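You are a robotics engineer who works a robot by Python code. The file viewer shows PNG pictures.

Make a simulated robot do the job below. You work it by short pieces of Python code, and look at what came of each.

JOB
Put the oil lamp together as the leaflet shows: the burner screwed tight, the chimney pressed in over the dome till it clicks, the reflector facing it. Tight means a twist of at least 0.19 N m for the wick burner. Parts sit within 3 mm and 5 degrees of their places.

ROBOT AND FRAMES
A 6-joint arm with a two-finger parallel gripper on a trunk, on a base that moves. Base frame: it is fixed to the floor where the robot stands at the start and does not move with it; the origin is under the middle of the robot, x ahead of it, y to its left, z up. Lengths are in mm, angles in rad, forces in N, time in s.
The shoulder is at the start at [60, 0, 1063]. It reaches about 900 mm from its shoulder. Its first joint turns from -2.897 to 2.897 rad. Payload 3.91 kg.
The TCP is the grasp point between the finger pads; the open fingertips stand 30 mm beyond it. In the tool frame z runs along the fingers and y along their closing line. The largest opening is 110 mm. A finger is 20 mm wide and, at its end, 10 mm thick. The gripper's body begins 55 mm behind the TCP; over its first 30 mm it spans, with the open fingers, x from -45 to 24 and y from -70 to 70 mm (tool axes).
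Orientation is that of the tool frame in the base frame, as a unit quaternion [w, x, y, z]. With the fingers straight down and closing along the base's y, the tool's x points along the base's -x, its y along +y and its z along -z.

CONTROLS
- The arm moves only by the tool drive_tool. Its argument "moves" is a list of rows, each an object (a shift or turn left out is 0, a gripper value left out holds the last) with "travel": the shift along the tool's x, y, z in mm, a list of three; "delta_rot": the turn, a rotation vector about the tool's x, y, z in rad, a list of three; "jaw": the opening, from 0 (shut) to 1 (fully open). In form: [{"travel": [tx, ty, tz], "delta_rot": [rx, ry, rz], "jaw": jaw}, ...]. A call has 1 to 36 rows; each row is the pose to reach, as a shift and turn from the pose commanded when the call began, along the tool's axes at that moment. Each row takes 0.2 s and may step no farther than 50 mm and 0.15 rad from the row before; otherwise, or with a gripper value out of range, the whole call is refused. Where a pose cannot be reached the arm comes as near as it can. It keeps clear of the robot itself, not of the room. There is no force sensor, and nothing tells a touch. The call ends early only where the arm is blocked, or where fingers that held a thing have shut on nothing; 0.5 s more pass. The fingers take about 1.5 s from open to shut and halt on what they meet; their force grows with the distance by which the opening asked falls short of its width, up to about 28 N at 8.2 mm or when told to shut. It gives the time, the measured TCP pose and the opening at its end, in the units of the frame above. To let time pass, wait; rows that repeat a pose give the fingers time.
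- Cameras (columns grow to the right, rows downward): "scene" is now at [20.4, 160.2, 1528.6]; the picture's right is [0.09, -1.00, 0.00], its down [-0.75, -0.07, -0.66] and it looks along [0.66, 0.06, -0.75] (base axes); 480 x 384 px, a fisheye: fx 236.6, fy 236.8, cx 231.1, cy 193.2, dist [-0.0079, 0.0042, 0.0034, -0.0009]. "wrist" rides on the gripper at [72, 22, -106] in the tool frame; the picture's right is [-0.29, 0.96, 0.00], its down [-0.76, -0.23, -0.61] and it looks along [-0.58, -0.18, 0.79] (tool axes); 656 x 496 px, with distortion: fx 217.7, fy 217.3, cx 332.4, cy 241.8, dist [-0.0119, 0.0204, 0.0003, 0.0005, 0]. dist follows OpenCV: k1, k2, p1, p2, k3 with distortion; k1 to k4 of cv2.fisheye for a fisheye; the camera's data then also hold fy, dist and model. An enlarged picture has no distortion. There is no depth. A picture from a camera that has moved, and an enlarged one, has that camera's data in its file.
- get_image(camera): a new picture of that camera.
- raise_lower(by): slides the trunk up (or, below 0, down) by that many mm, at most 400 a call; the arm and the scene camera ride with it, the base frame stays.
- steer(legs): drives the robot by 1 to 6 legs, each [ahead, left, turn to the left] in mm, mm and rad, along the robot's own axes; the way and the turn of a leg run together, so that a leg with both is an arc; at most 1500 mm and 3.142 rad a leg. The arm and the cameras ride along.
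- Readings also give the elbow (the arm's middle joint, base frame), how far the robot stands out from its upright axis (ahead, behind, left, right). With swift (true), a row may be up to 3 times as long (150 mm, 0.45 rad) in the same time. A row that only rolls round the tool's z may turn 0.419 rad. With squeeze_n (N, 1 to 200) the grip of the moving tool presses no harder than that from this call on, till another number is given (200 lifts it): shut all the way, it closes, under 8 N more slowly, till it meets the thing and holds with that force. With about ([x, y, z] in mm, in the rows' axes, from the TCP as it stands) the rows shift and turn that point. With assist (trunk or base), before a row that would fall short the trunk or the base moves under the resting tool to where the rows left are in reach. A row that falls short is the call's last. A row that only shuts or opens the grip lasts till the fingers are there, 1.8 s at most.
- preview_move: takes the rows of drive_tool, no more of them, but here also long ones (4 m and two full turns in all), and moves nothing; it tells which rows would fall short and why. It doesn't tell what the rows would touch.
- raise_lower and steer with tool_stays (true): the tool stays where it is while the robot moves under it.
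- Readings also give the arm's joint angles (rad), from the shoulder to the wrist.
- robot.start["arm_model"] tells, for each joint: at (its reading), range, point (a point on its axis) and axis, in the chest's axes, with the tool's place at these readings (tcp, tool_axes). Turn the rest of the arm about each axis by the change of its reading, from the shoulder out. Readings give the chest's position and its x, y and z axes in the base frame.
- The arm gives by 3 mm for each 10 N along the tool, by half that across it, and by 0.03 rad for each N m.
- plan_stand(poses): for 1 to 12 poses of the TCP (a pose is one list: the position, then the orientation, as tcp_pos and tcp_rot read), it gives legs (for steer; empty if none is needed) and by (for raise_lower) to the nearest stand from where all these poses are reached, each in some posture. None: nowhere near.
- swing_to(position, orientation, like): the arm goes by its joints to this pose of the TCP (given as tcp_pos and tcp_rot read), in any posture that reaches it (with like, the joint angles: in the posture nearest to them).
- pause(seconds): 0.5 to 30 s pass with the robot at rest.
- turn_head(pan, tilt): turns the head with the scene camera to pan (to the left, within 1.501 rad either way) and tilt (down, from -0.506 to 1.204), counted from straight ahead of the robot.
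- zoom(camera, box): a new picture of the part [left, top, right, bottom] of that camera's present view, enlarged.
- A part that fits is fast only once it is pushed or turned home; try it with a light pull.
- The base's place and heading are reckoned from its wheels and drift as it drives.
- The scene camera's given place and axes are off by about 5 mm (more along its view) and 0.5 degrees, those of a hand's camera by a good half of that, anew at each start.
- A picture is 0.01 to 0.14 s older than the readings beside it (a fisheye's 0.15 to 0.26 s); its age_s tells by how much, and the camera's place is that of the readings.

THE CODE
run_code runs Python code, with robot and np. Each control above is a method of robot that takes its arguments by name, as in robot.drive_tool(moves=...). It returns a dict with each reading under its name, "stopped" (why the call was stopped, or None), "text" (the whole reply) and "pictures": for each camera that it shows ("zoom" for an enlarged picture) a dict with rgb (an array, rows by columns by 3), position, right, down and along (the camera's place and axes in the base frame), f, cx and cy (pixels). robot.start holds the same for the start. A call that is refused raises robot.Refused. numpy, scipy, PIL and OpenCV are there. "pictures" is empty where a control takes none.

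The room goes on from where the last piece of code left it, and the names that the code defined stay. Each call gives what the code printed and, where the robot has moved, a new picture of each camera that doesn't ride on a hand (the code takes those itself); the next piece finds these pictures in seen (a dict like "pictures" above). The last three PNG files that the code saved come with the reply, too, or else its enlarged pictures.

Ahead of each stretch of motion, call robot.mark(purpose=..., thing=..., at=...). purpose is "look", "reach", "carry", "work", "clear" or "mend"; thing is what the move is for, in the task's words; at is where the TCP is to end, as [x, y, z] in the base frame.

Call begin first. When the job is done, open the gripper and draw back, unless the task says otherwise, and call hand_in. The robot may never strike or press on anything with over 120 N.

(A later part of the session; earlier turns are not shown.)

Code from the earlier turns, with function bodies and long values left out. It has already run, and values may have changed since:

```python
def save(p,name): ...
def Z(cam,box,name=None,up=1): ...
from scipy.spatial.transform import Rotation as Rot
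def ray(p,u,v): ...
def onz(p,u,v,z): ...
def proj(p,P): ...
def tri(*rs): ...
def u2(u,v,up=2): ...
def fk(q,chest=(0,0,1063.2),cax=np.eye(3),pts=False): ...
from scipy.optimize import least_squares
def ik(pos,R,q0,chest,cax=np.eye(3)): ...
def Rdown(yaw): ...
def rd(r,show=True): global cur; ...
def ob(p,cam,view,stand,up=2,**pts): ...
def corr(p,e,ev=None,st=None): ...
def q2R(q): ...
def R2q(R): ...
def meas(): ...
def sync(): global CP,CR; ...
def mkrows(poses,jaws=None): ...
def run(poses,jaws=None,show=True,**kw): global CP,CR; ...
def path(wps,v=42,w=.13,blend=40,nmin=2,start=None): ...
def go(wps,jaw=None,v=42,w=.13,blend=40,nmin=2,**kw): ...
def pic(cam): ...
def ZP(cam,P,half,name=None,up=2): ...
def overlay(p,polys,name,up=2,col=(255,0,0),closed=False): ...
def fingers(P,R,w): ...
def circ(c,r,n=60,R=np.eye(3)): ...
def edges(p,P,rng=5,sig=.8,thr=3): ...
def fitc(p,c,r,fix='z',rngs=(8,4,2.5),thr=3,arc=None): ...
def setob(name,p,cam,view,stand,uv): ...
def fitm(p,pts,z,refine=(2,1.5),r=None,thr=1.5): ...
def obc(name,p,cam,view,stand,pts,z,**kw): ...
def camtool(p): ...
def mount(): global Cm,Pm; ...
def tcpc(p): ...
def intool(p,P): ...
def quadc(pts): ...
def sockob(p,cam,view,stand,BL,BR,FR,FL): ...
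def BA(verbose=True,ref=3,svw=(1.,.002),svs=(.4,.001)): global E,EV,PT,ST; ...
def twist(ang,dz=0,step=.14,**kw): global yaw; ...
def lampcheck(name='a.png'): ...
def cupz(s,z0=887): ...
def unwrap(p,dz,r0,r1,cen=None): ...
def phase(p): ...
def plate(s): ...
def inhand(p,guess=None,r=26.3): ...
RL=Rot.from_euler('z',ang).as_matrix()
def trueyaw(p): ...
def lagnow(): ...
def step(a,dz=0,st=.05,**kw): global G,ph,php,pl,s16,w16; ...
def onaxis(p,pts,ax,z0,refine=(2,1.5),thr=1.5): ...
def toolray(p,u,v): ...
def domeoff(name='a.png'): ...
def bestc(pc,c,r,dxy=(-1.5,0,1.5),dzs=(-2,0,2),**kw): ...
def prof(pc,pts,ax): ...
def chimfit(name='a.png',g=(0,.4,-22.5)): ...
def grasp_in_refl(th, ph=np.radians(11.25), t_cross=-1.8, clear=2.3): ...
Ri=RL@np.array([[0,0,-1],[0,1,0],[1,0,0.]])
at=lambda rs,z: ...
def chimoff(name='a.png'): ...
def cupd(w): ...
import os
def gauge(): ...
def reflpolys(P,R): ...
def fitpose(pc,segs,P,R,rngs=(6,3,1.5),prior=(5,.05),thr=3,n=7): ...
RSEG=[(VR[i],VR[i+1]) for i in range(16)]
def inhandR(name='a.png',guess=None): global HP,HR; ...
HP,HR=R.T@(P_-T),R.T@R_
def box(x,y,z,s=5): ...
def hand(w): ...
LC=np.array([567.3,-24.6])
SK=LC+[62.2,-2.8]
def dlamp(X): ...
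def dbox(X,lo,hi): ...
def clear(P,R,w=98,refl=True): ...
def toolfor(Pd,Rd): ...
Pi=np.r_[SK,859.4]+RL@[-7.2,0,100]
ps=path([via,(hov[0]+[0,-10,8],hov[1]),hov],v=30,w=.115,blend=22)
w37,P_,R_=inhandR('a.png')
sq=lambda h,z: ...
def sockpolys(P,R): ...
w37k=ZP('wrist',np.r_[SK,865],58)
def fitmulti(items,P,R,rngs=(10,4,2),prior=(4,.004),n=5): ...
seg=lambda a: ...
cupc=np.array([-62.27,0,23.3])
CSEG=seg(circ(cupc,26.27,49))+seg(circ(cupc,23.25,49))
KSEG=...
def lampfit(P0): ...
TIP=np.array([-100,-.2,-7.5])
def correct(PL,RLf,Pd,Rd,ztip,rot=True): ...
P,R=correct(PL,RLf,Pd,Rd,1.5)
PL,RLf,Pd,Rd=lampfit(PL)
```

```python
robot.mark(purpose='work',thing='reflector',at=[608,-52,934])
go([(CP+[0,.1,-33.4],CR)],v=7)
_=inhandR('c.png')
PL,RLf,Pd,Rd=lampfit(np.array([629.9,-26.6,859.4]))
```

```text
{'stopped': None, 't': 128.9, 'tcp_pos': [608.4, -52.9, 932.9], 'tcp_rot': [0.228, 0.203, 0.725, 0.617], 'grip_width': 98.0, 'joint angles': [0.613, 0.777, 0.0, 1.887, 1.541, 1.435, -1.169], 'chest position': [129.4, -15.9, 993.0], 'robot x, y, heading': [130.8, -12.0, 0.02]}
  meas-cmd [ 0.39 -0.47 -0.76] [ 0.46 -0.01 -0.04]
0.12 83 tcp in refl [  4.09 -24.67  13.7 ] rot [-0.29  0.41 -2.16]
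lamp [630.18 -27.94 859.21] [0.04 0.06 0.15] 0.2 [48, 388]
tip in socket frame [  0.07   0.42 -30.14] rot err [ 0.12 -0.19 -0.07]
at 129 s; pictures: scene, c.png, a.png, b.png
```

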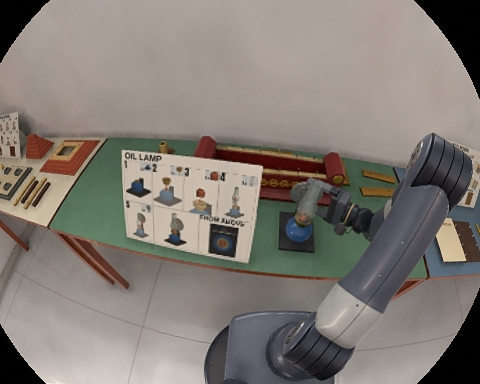

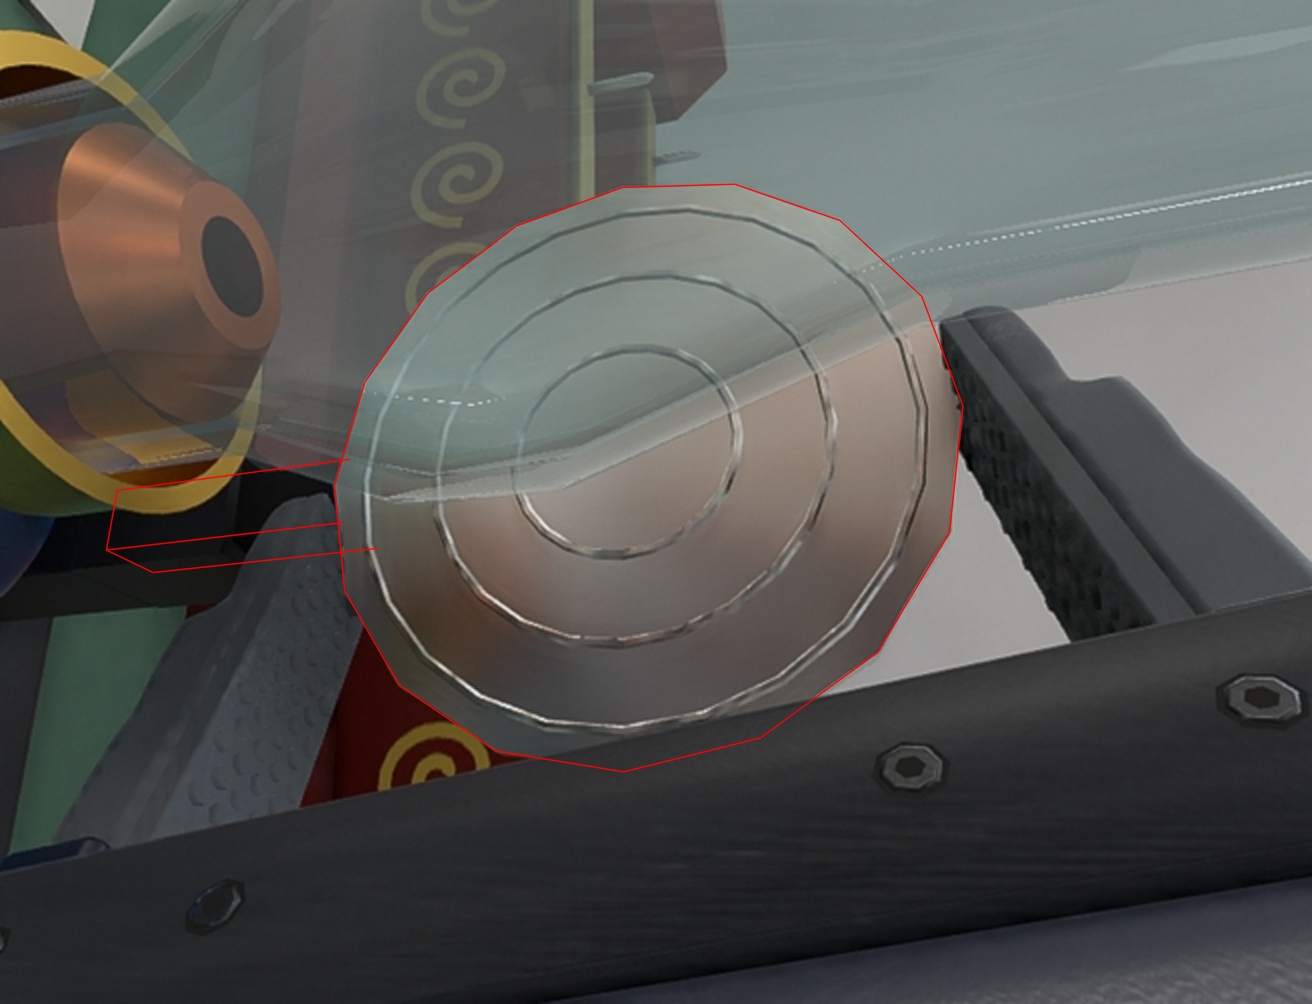

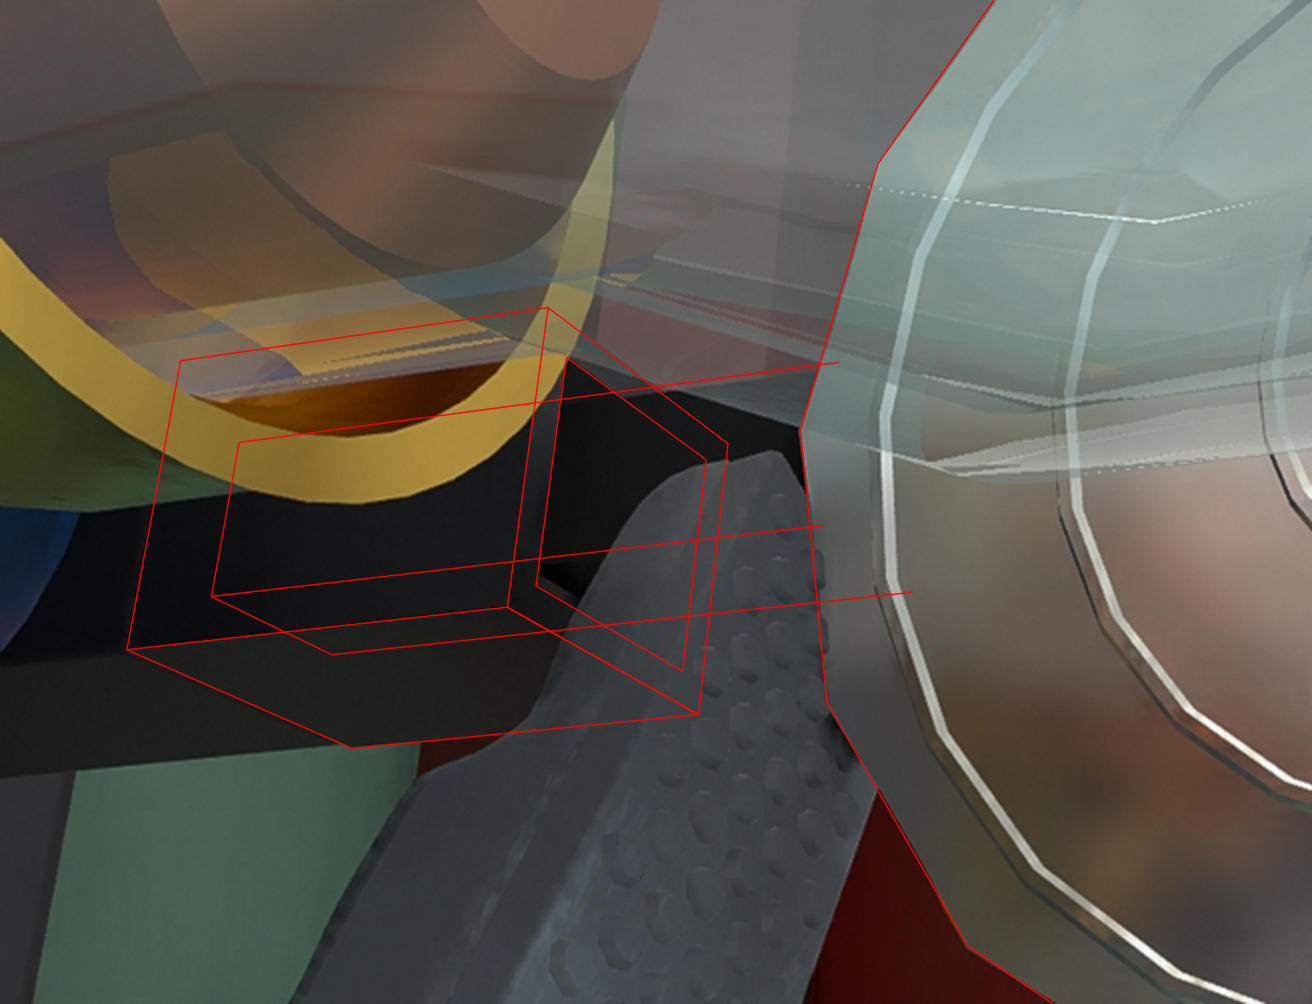

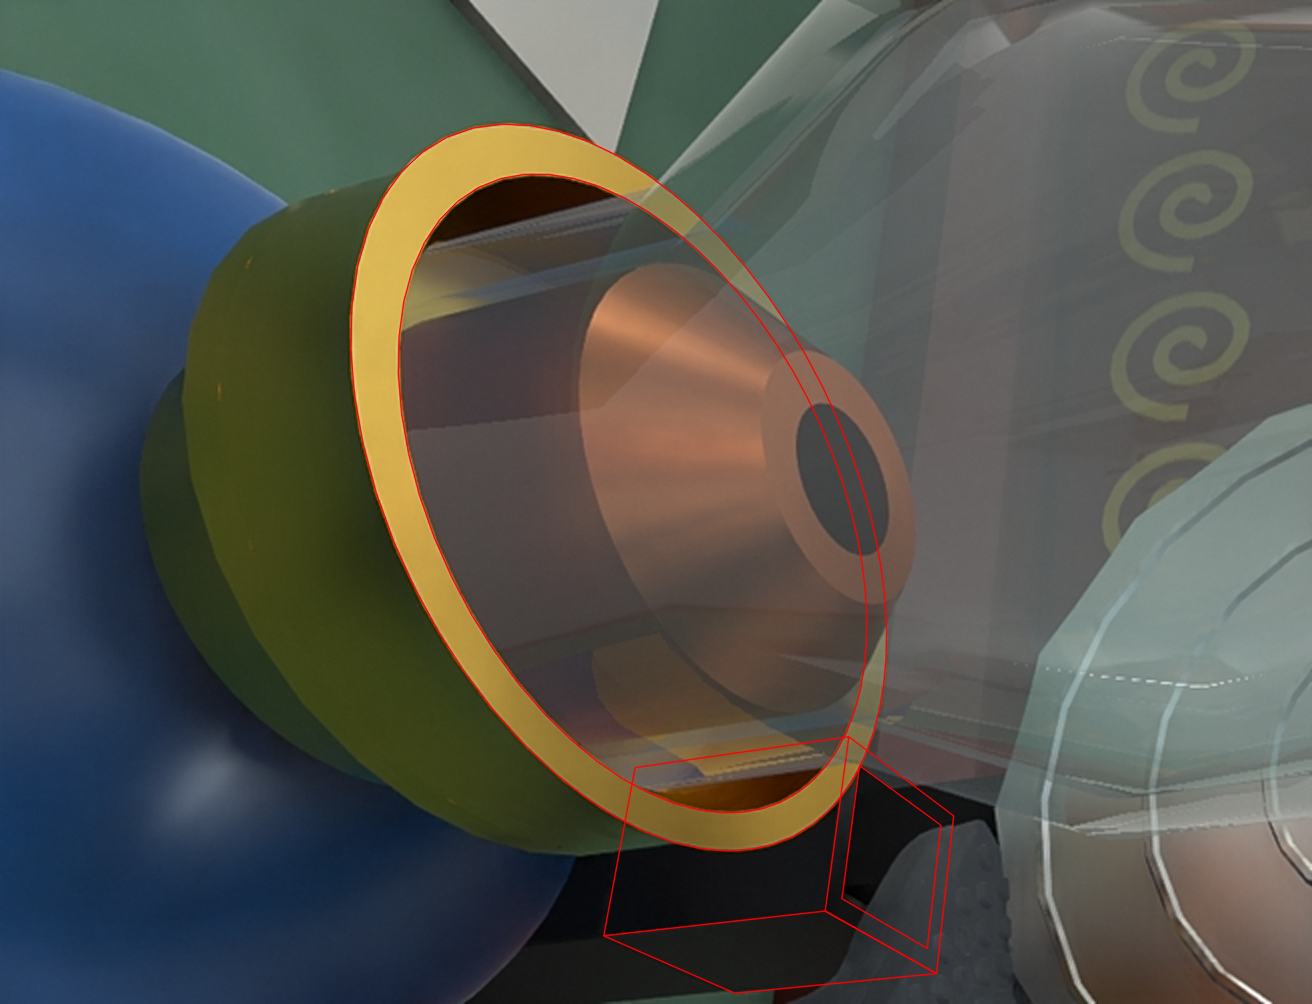

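```python
go([(CP+[0,0,-2],CR)],v=3)
_=inhandR('c.png');os.remove('c.png')
PL,RLf,Pd,Rd=lampfit(PL);os.remove('b.png')
```

```text
{'stopped': None, 't': 129.4, 'tcp_pos': [608.0, -52.8, 932.8], 'tcp_rot': [0.229, 0.202, 0.725, 0.617], 'grip_width': 98.0, 'joint angles': [0.614, 0.775, 0.0, 1.888, 1.541, 1.435, -1.173], 'chest position': [129.3, -15.9, 993.0], 'robot x, y, heading': [130.8, -12.0, 0.02]}
  meas-cmd [-0.01 -0.37  1.14] [ 0.41 -0.17 -0.03]
0.14 81 tcp in refl [  4.04 -24.69  13.75] rot [-0.32  0.39 -2.23]
lamp [630.17 -27.86 859.19] [-0.01  0.07  0.13] 0.2 [52, 385]
tip in socket frame [ -0.07   0.14 -30.18] rot err [-0.06 -0.31 -0.03]
at 129 s; pictures: scene, a.png
```

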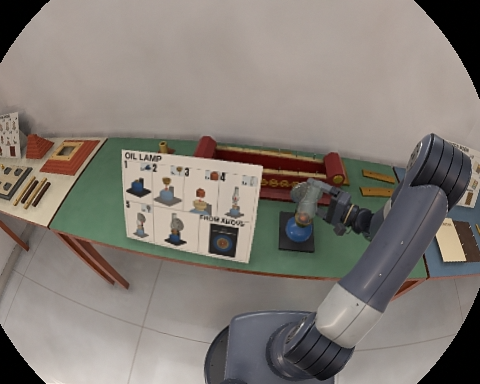

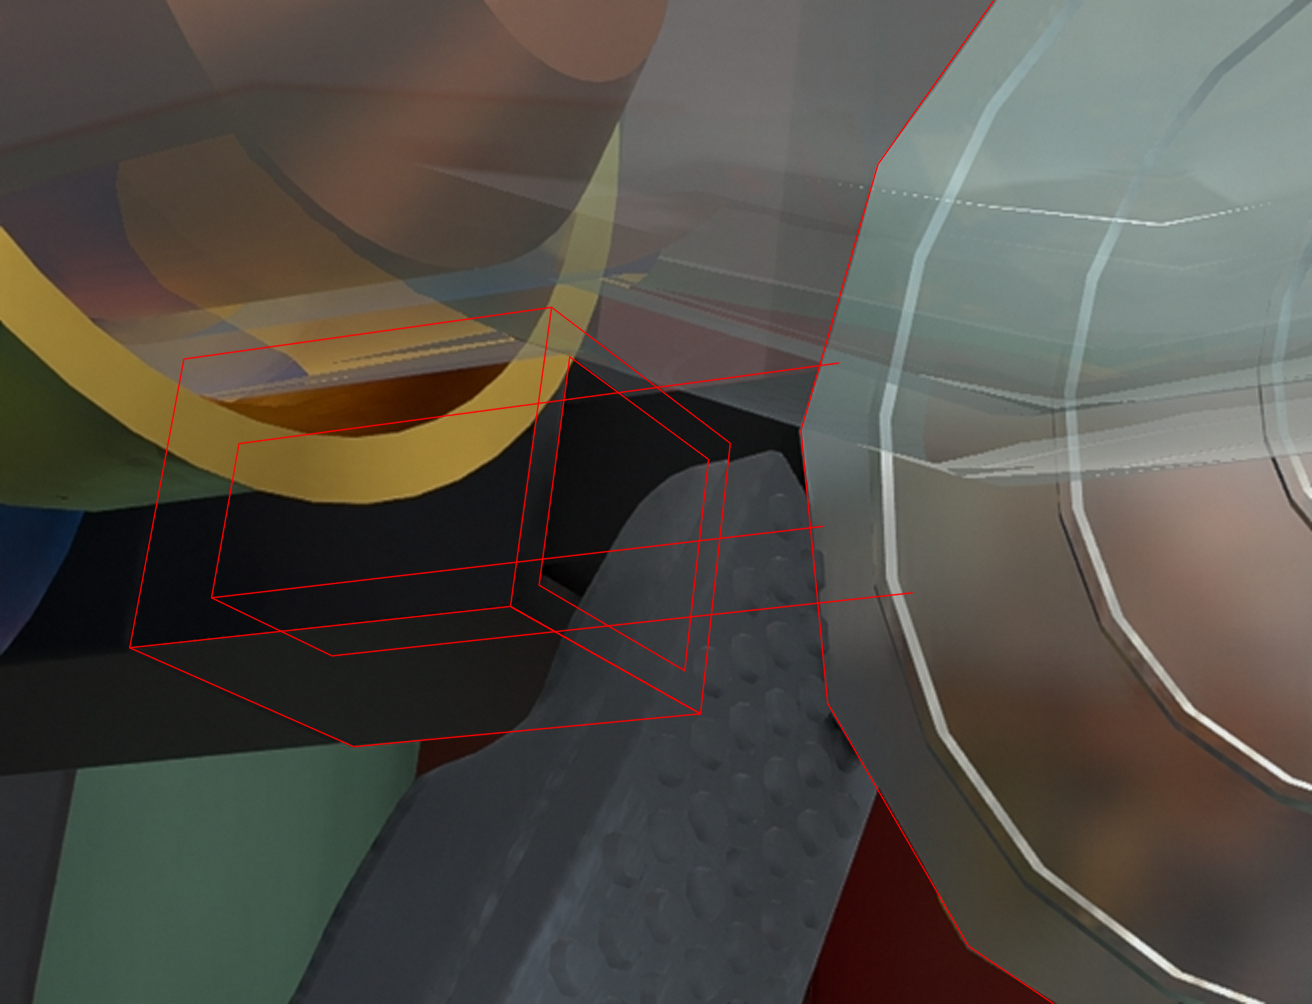

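```python
P1=CP+[0,0,2.7];P2=P1-70*CR[:,2]+[3,-2,0];P3=P1-150*CR[:,2]+[15,-15,25]
back=path([(P2,CR),(P3,CR)],v=28,blend=15,start=(P1,CR))
mn={}
for P,R in [(P1,CR)]+back:
    for k,v in clear(P,R,110,False).items(): mn[k]=np.minimum(mn.get(k,999),v)
print(mn)
assert min(v.min() for v in mn.values())>=3
robot.mark(purpose='clear',thing='reflector',at=[float(v) for v in P3.round()])
run([(P1,CR),(P1,CR)]+back,[None,110]+[110]*len(back))
w40=pic('wrist');save(w40,'c.png')
w40z=ZP('wrist',[600,-26,915],135,'a.png')
s40=ZP('scene',[590,-26,905],46,'b.png')
```

```text
{'f+': array([ 16, 124,  85, 204]), 'f-': array([17,  6, 82, 83]), 'body': array([ 30,  83, 102,  89]), 'cam': array([ 63, 150, 207, 160]), 'wrist': array([ 85, 144, 131, 115])}
{'stopped': None, 't': 132.1, 'tcp_pos': [535.5, -187.3, 979.3], 'tcp_rot': [0.228, 0.205, 0.727, 0.615], 'grip_width': 110.2, 'joint angles': [0.998, 0.714, 0.0, 1.738, 1.211, 1.677, -1.005], 'chest position': [129.3, -16.2, 992.9], 'robot x, y, heading': [130.8, -12.0, 0.02]}
  meas-cmd [-0.4   0.4  -1.18] [ 0.21  0.23 -0.22]
at 132 s; pictures: scene, c.png, a.png, b.png
```

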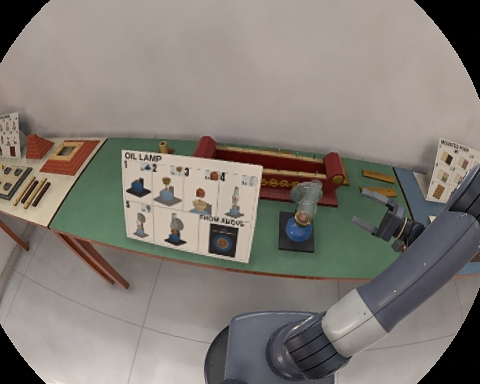

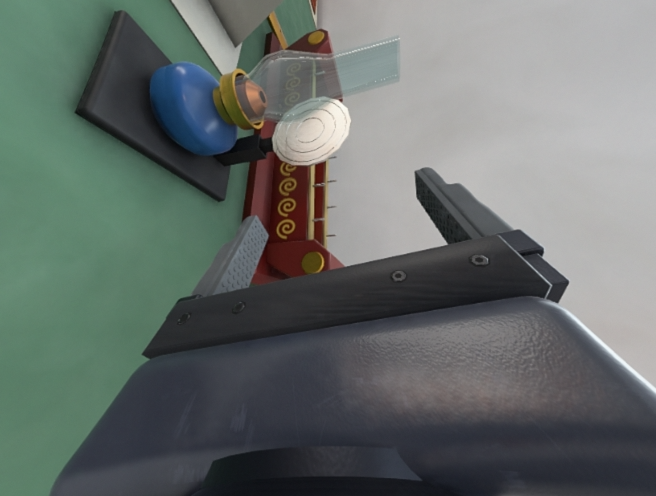

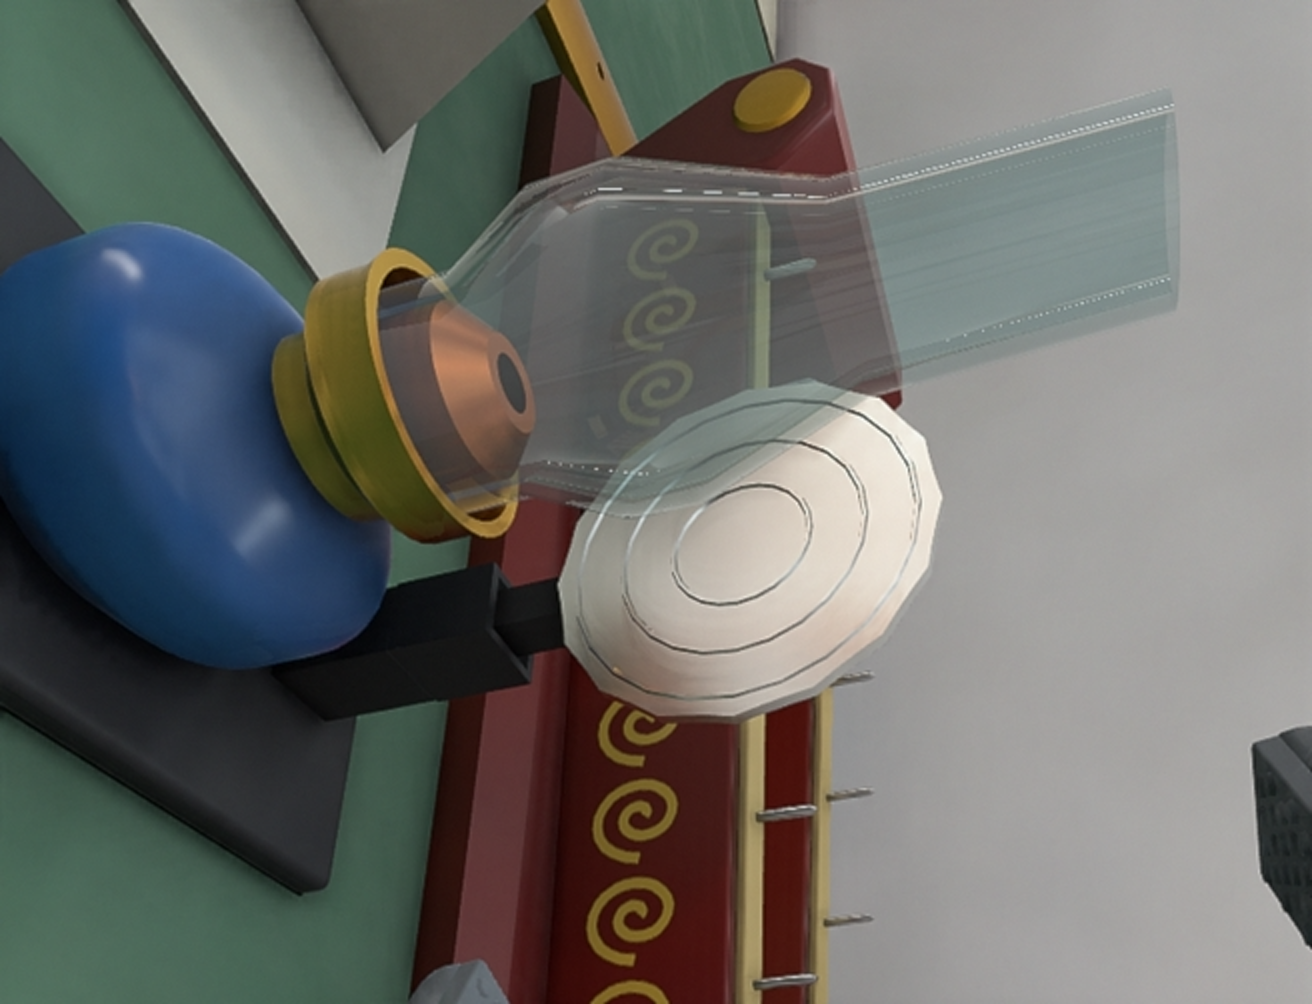

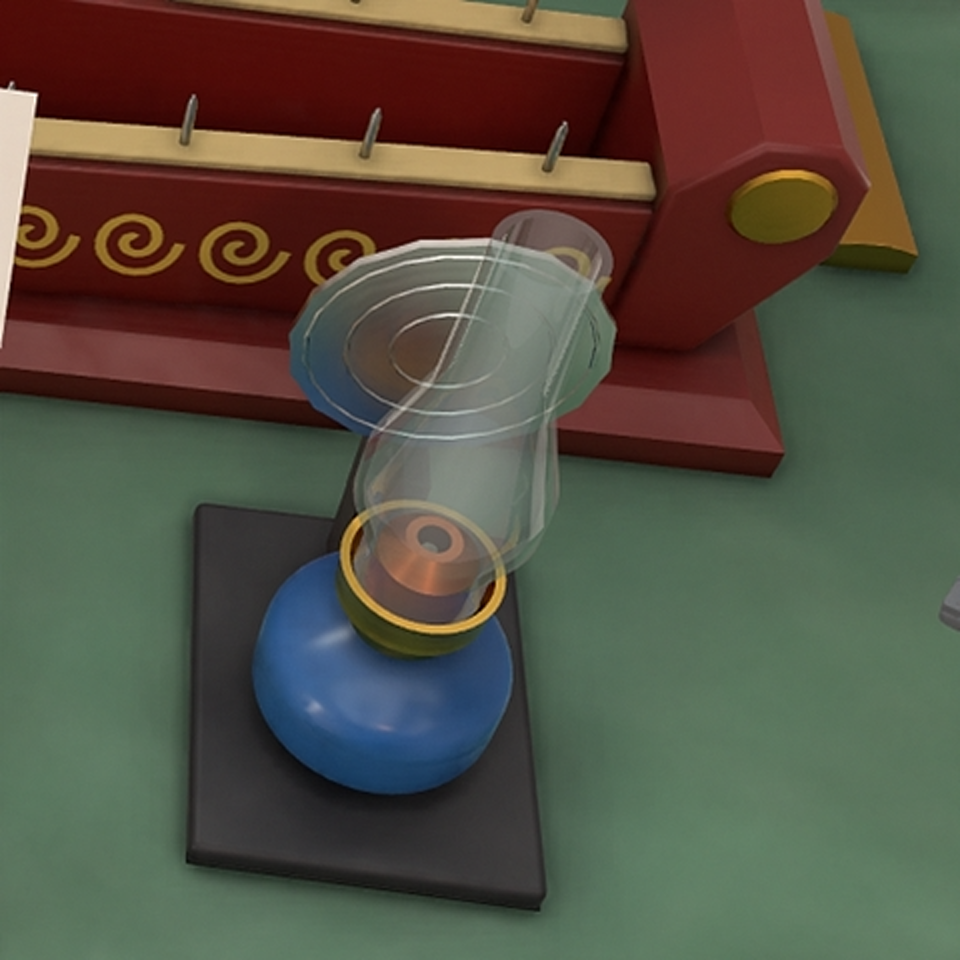

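```python
wk=ZP('wrist',np.r_[SK,855],55);wc=ZP('wrist',np.r_[LC,880],55);k,c=corr(wk,E['w']),corr(wc,E['w'])
PLf,RLf,m,n_=fitmulti([(k,KSEG,1.2),(c,CSEG,2)],PL,RL);print(PLf,m,n_)
wr=ZP('wrist',Pi-[0,0,30],62);pc=corr(wr,E['w'])
Pn=PLf+RLf@[-7.5,0,70];Rn=RLf@RL.T@Ri
P_,R_,m,n_=fitpose(pc,RSEG,Pn,Rn,rngs=(12,5,2,1.5));print('reflector off',P_-Pn,np.degrees(Rot.from_matrix(R_@Rn.T).as_rotvec()),m,n_)
cc=PLf+RLf@cupc
pz_=corr(w40z,E['w'])
overlay(pz_,reflpolys(Pn,Rn)[:1]+[circ(cc,26.27),circ(cc+[0,0,7.2],16.25),circ(cc+[0,0,15.2],9),circ(cc+RLf@[0,0,148.5],16)]+sockpolys(PLf,RLf),'a.png')
Z('scene',[110,125,410,290],'b.png',2);
```

```text
[629.77 -26.36 858.75] 0.21 [77, 392]
reflector off [-1.33  0.76 -0.26] [-0.   -0.82 -0.07] 0.16 111
at 132 s; pictures: a.png, b.png
```

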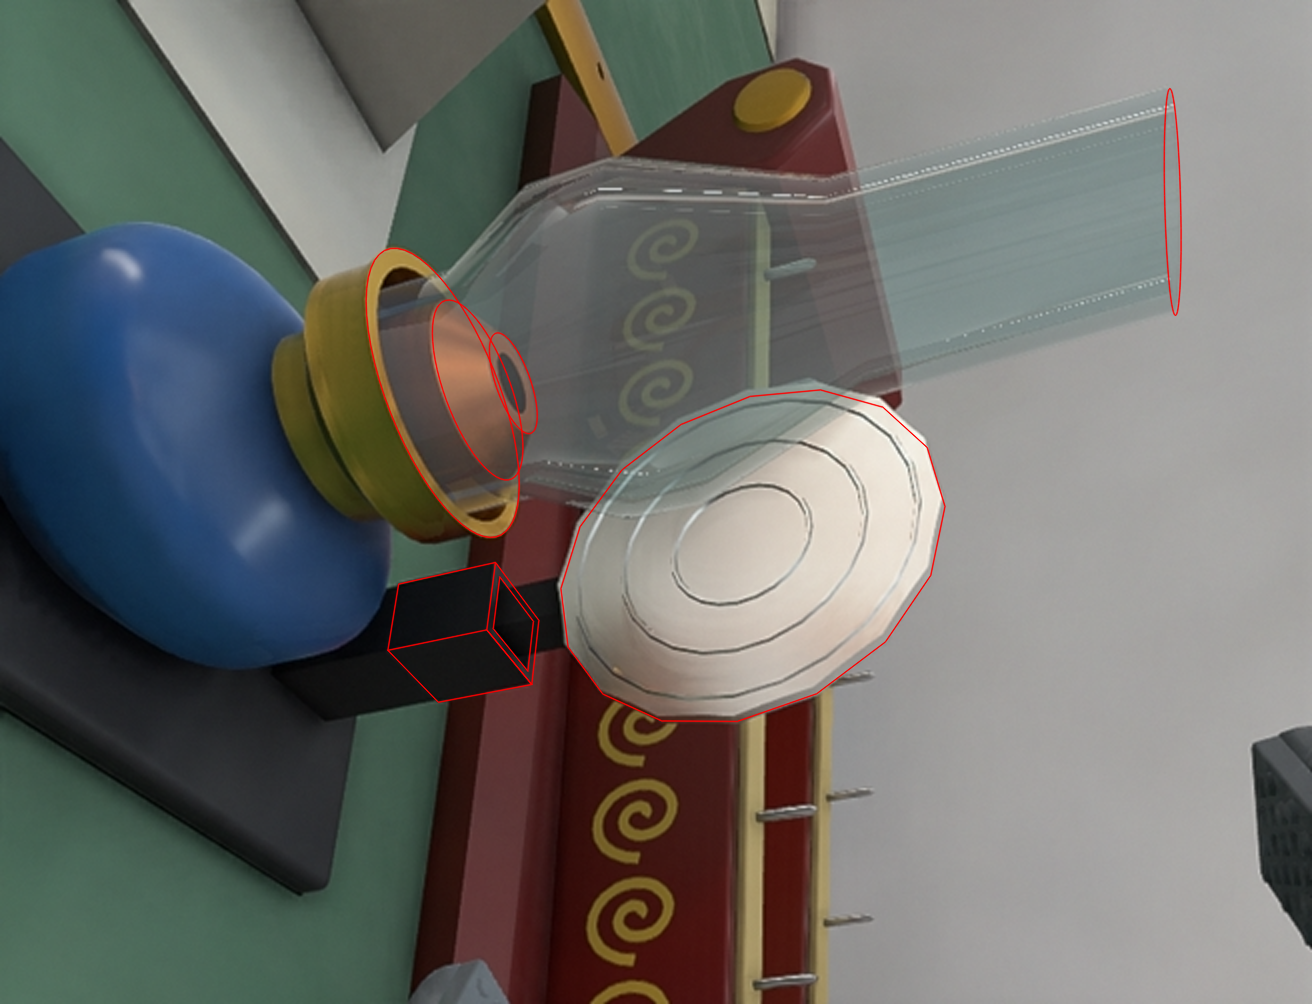

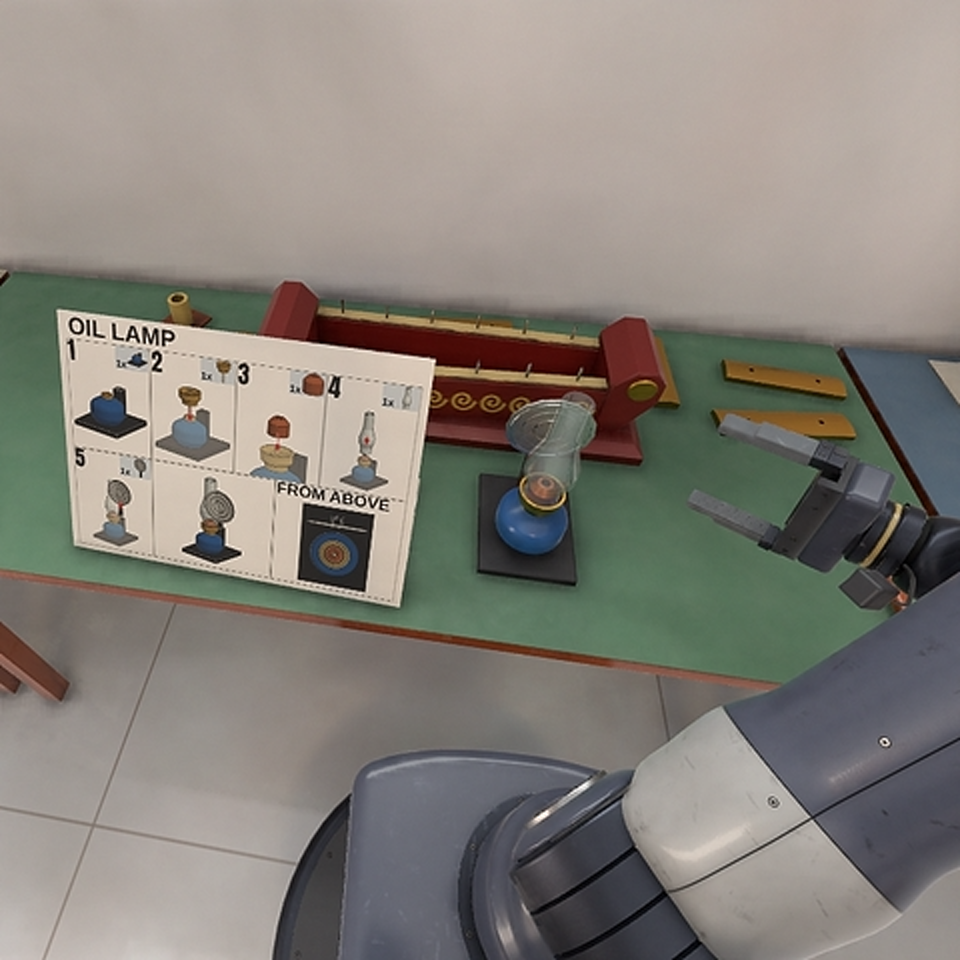

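Request:
hand_in()

```text
Handed in.
```

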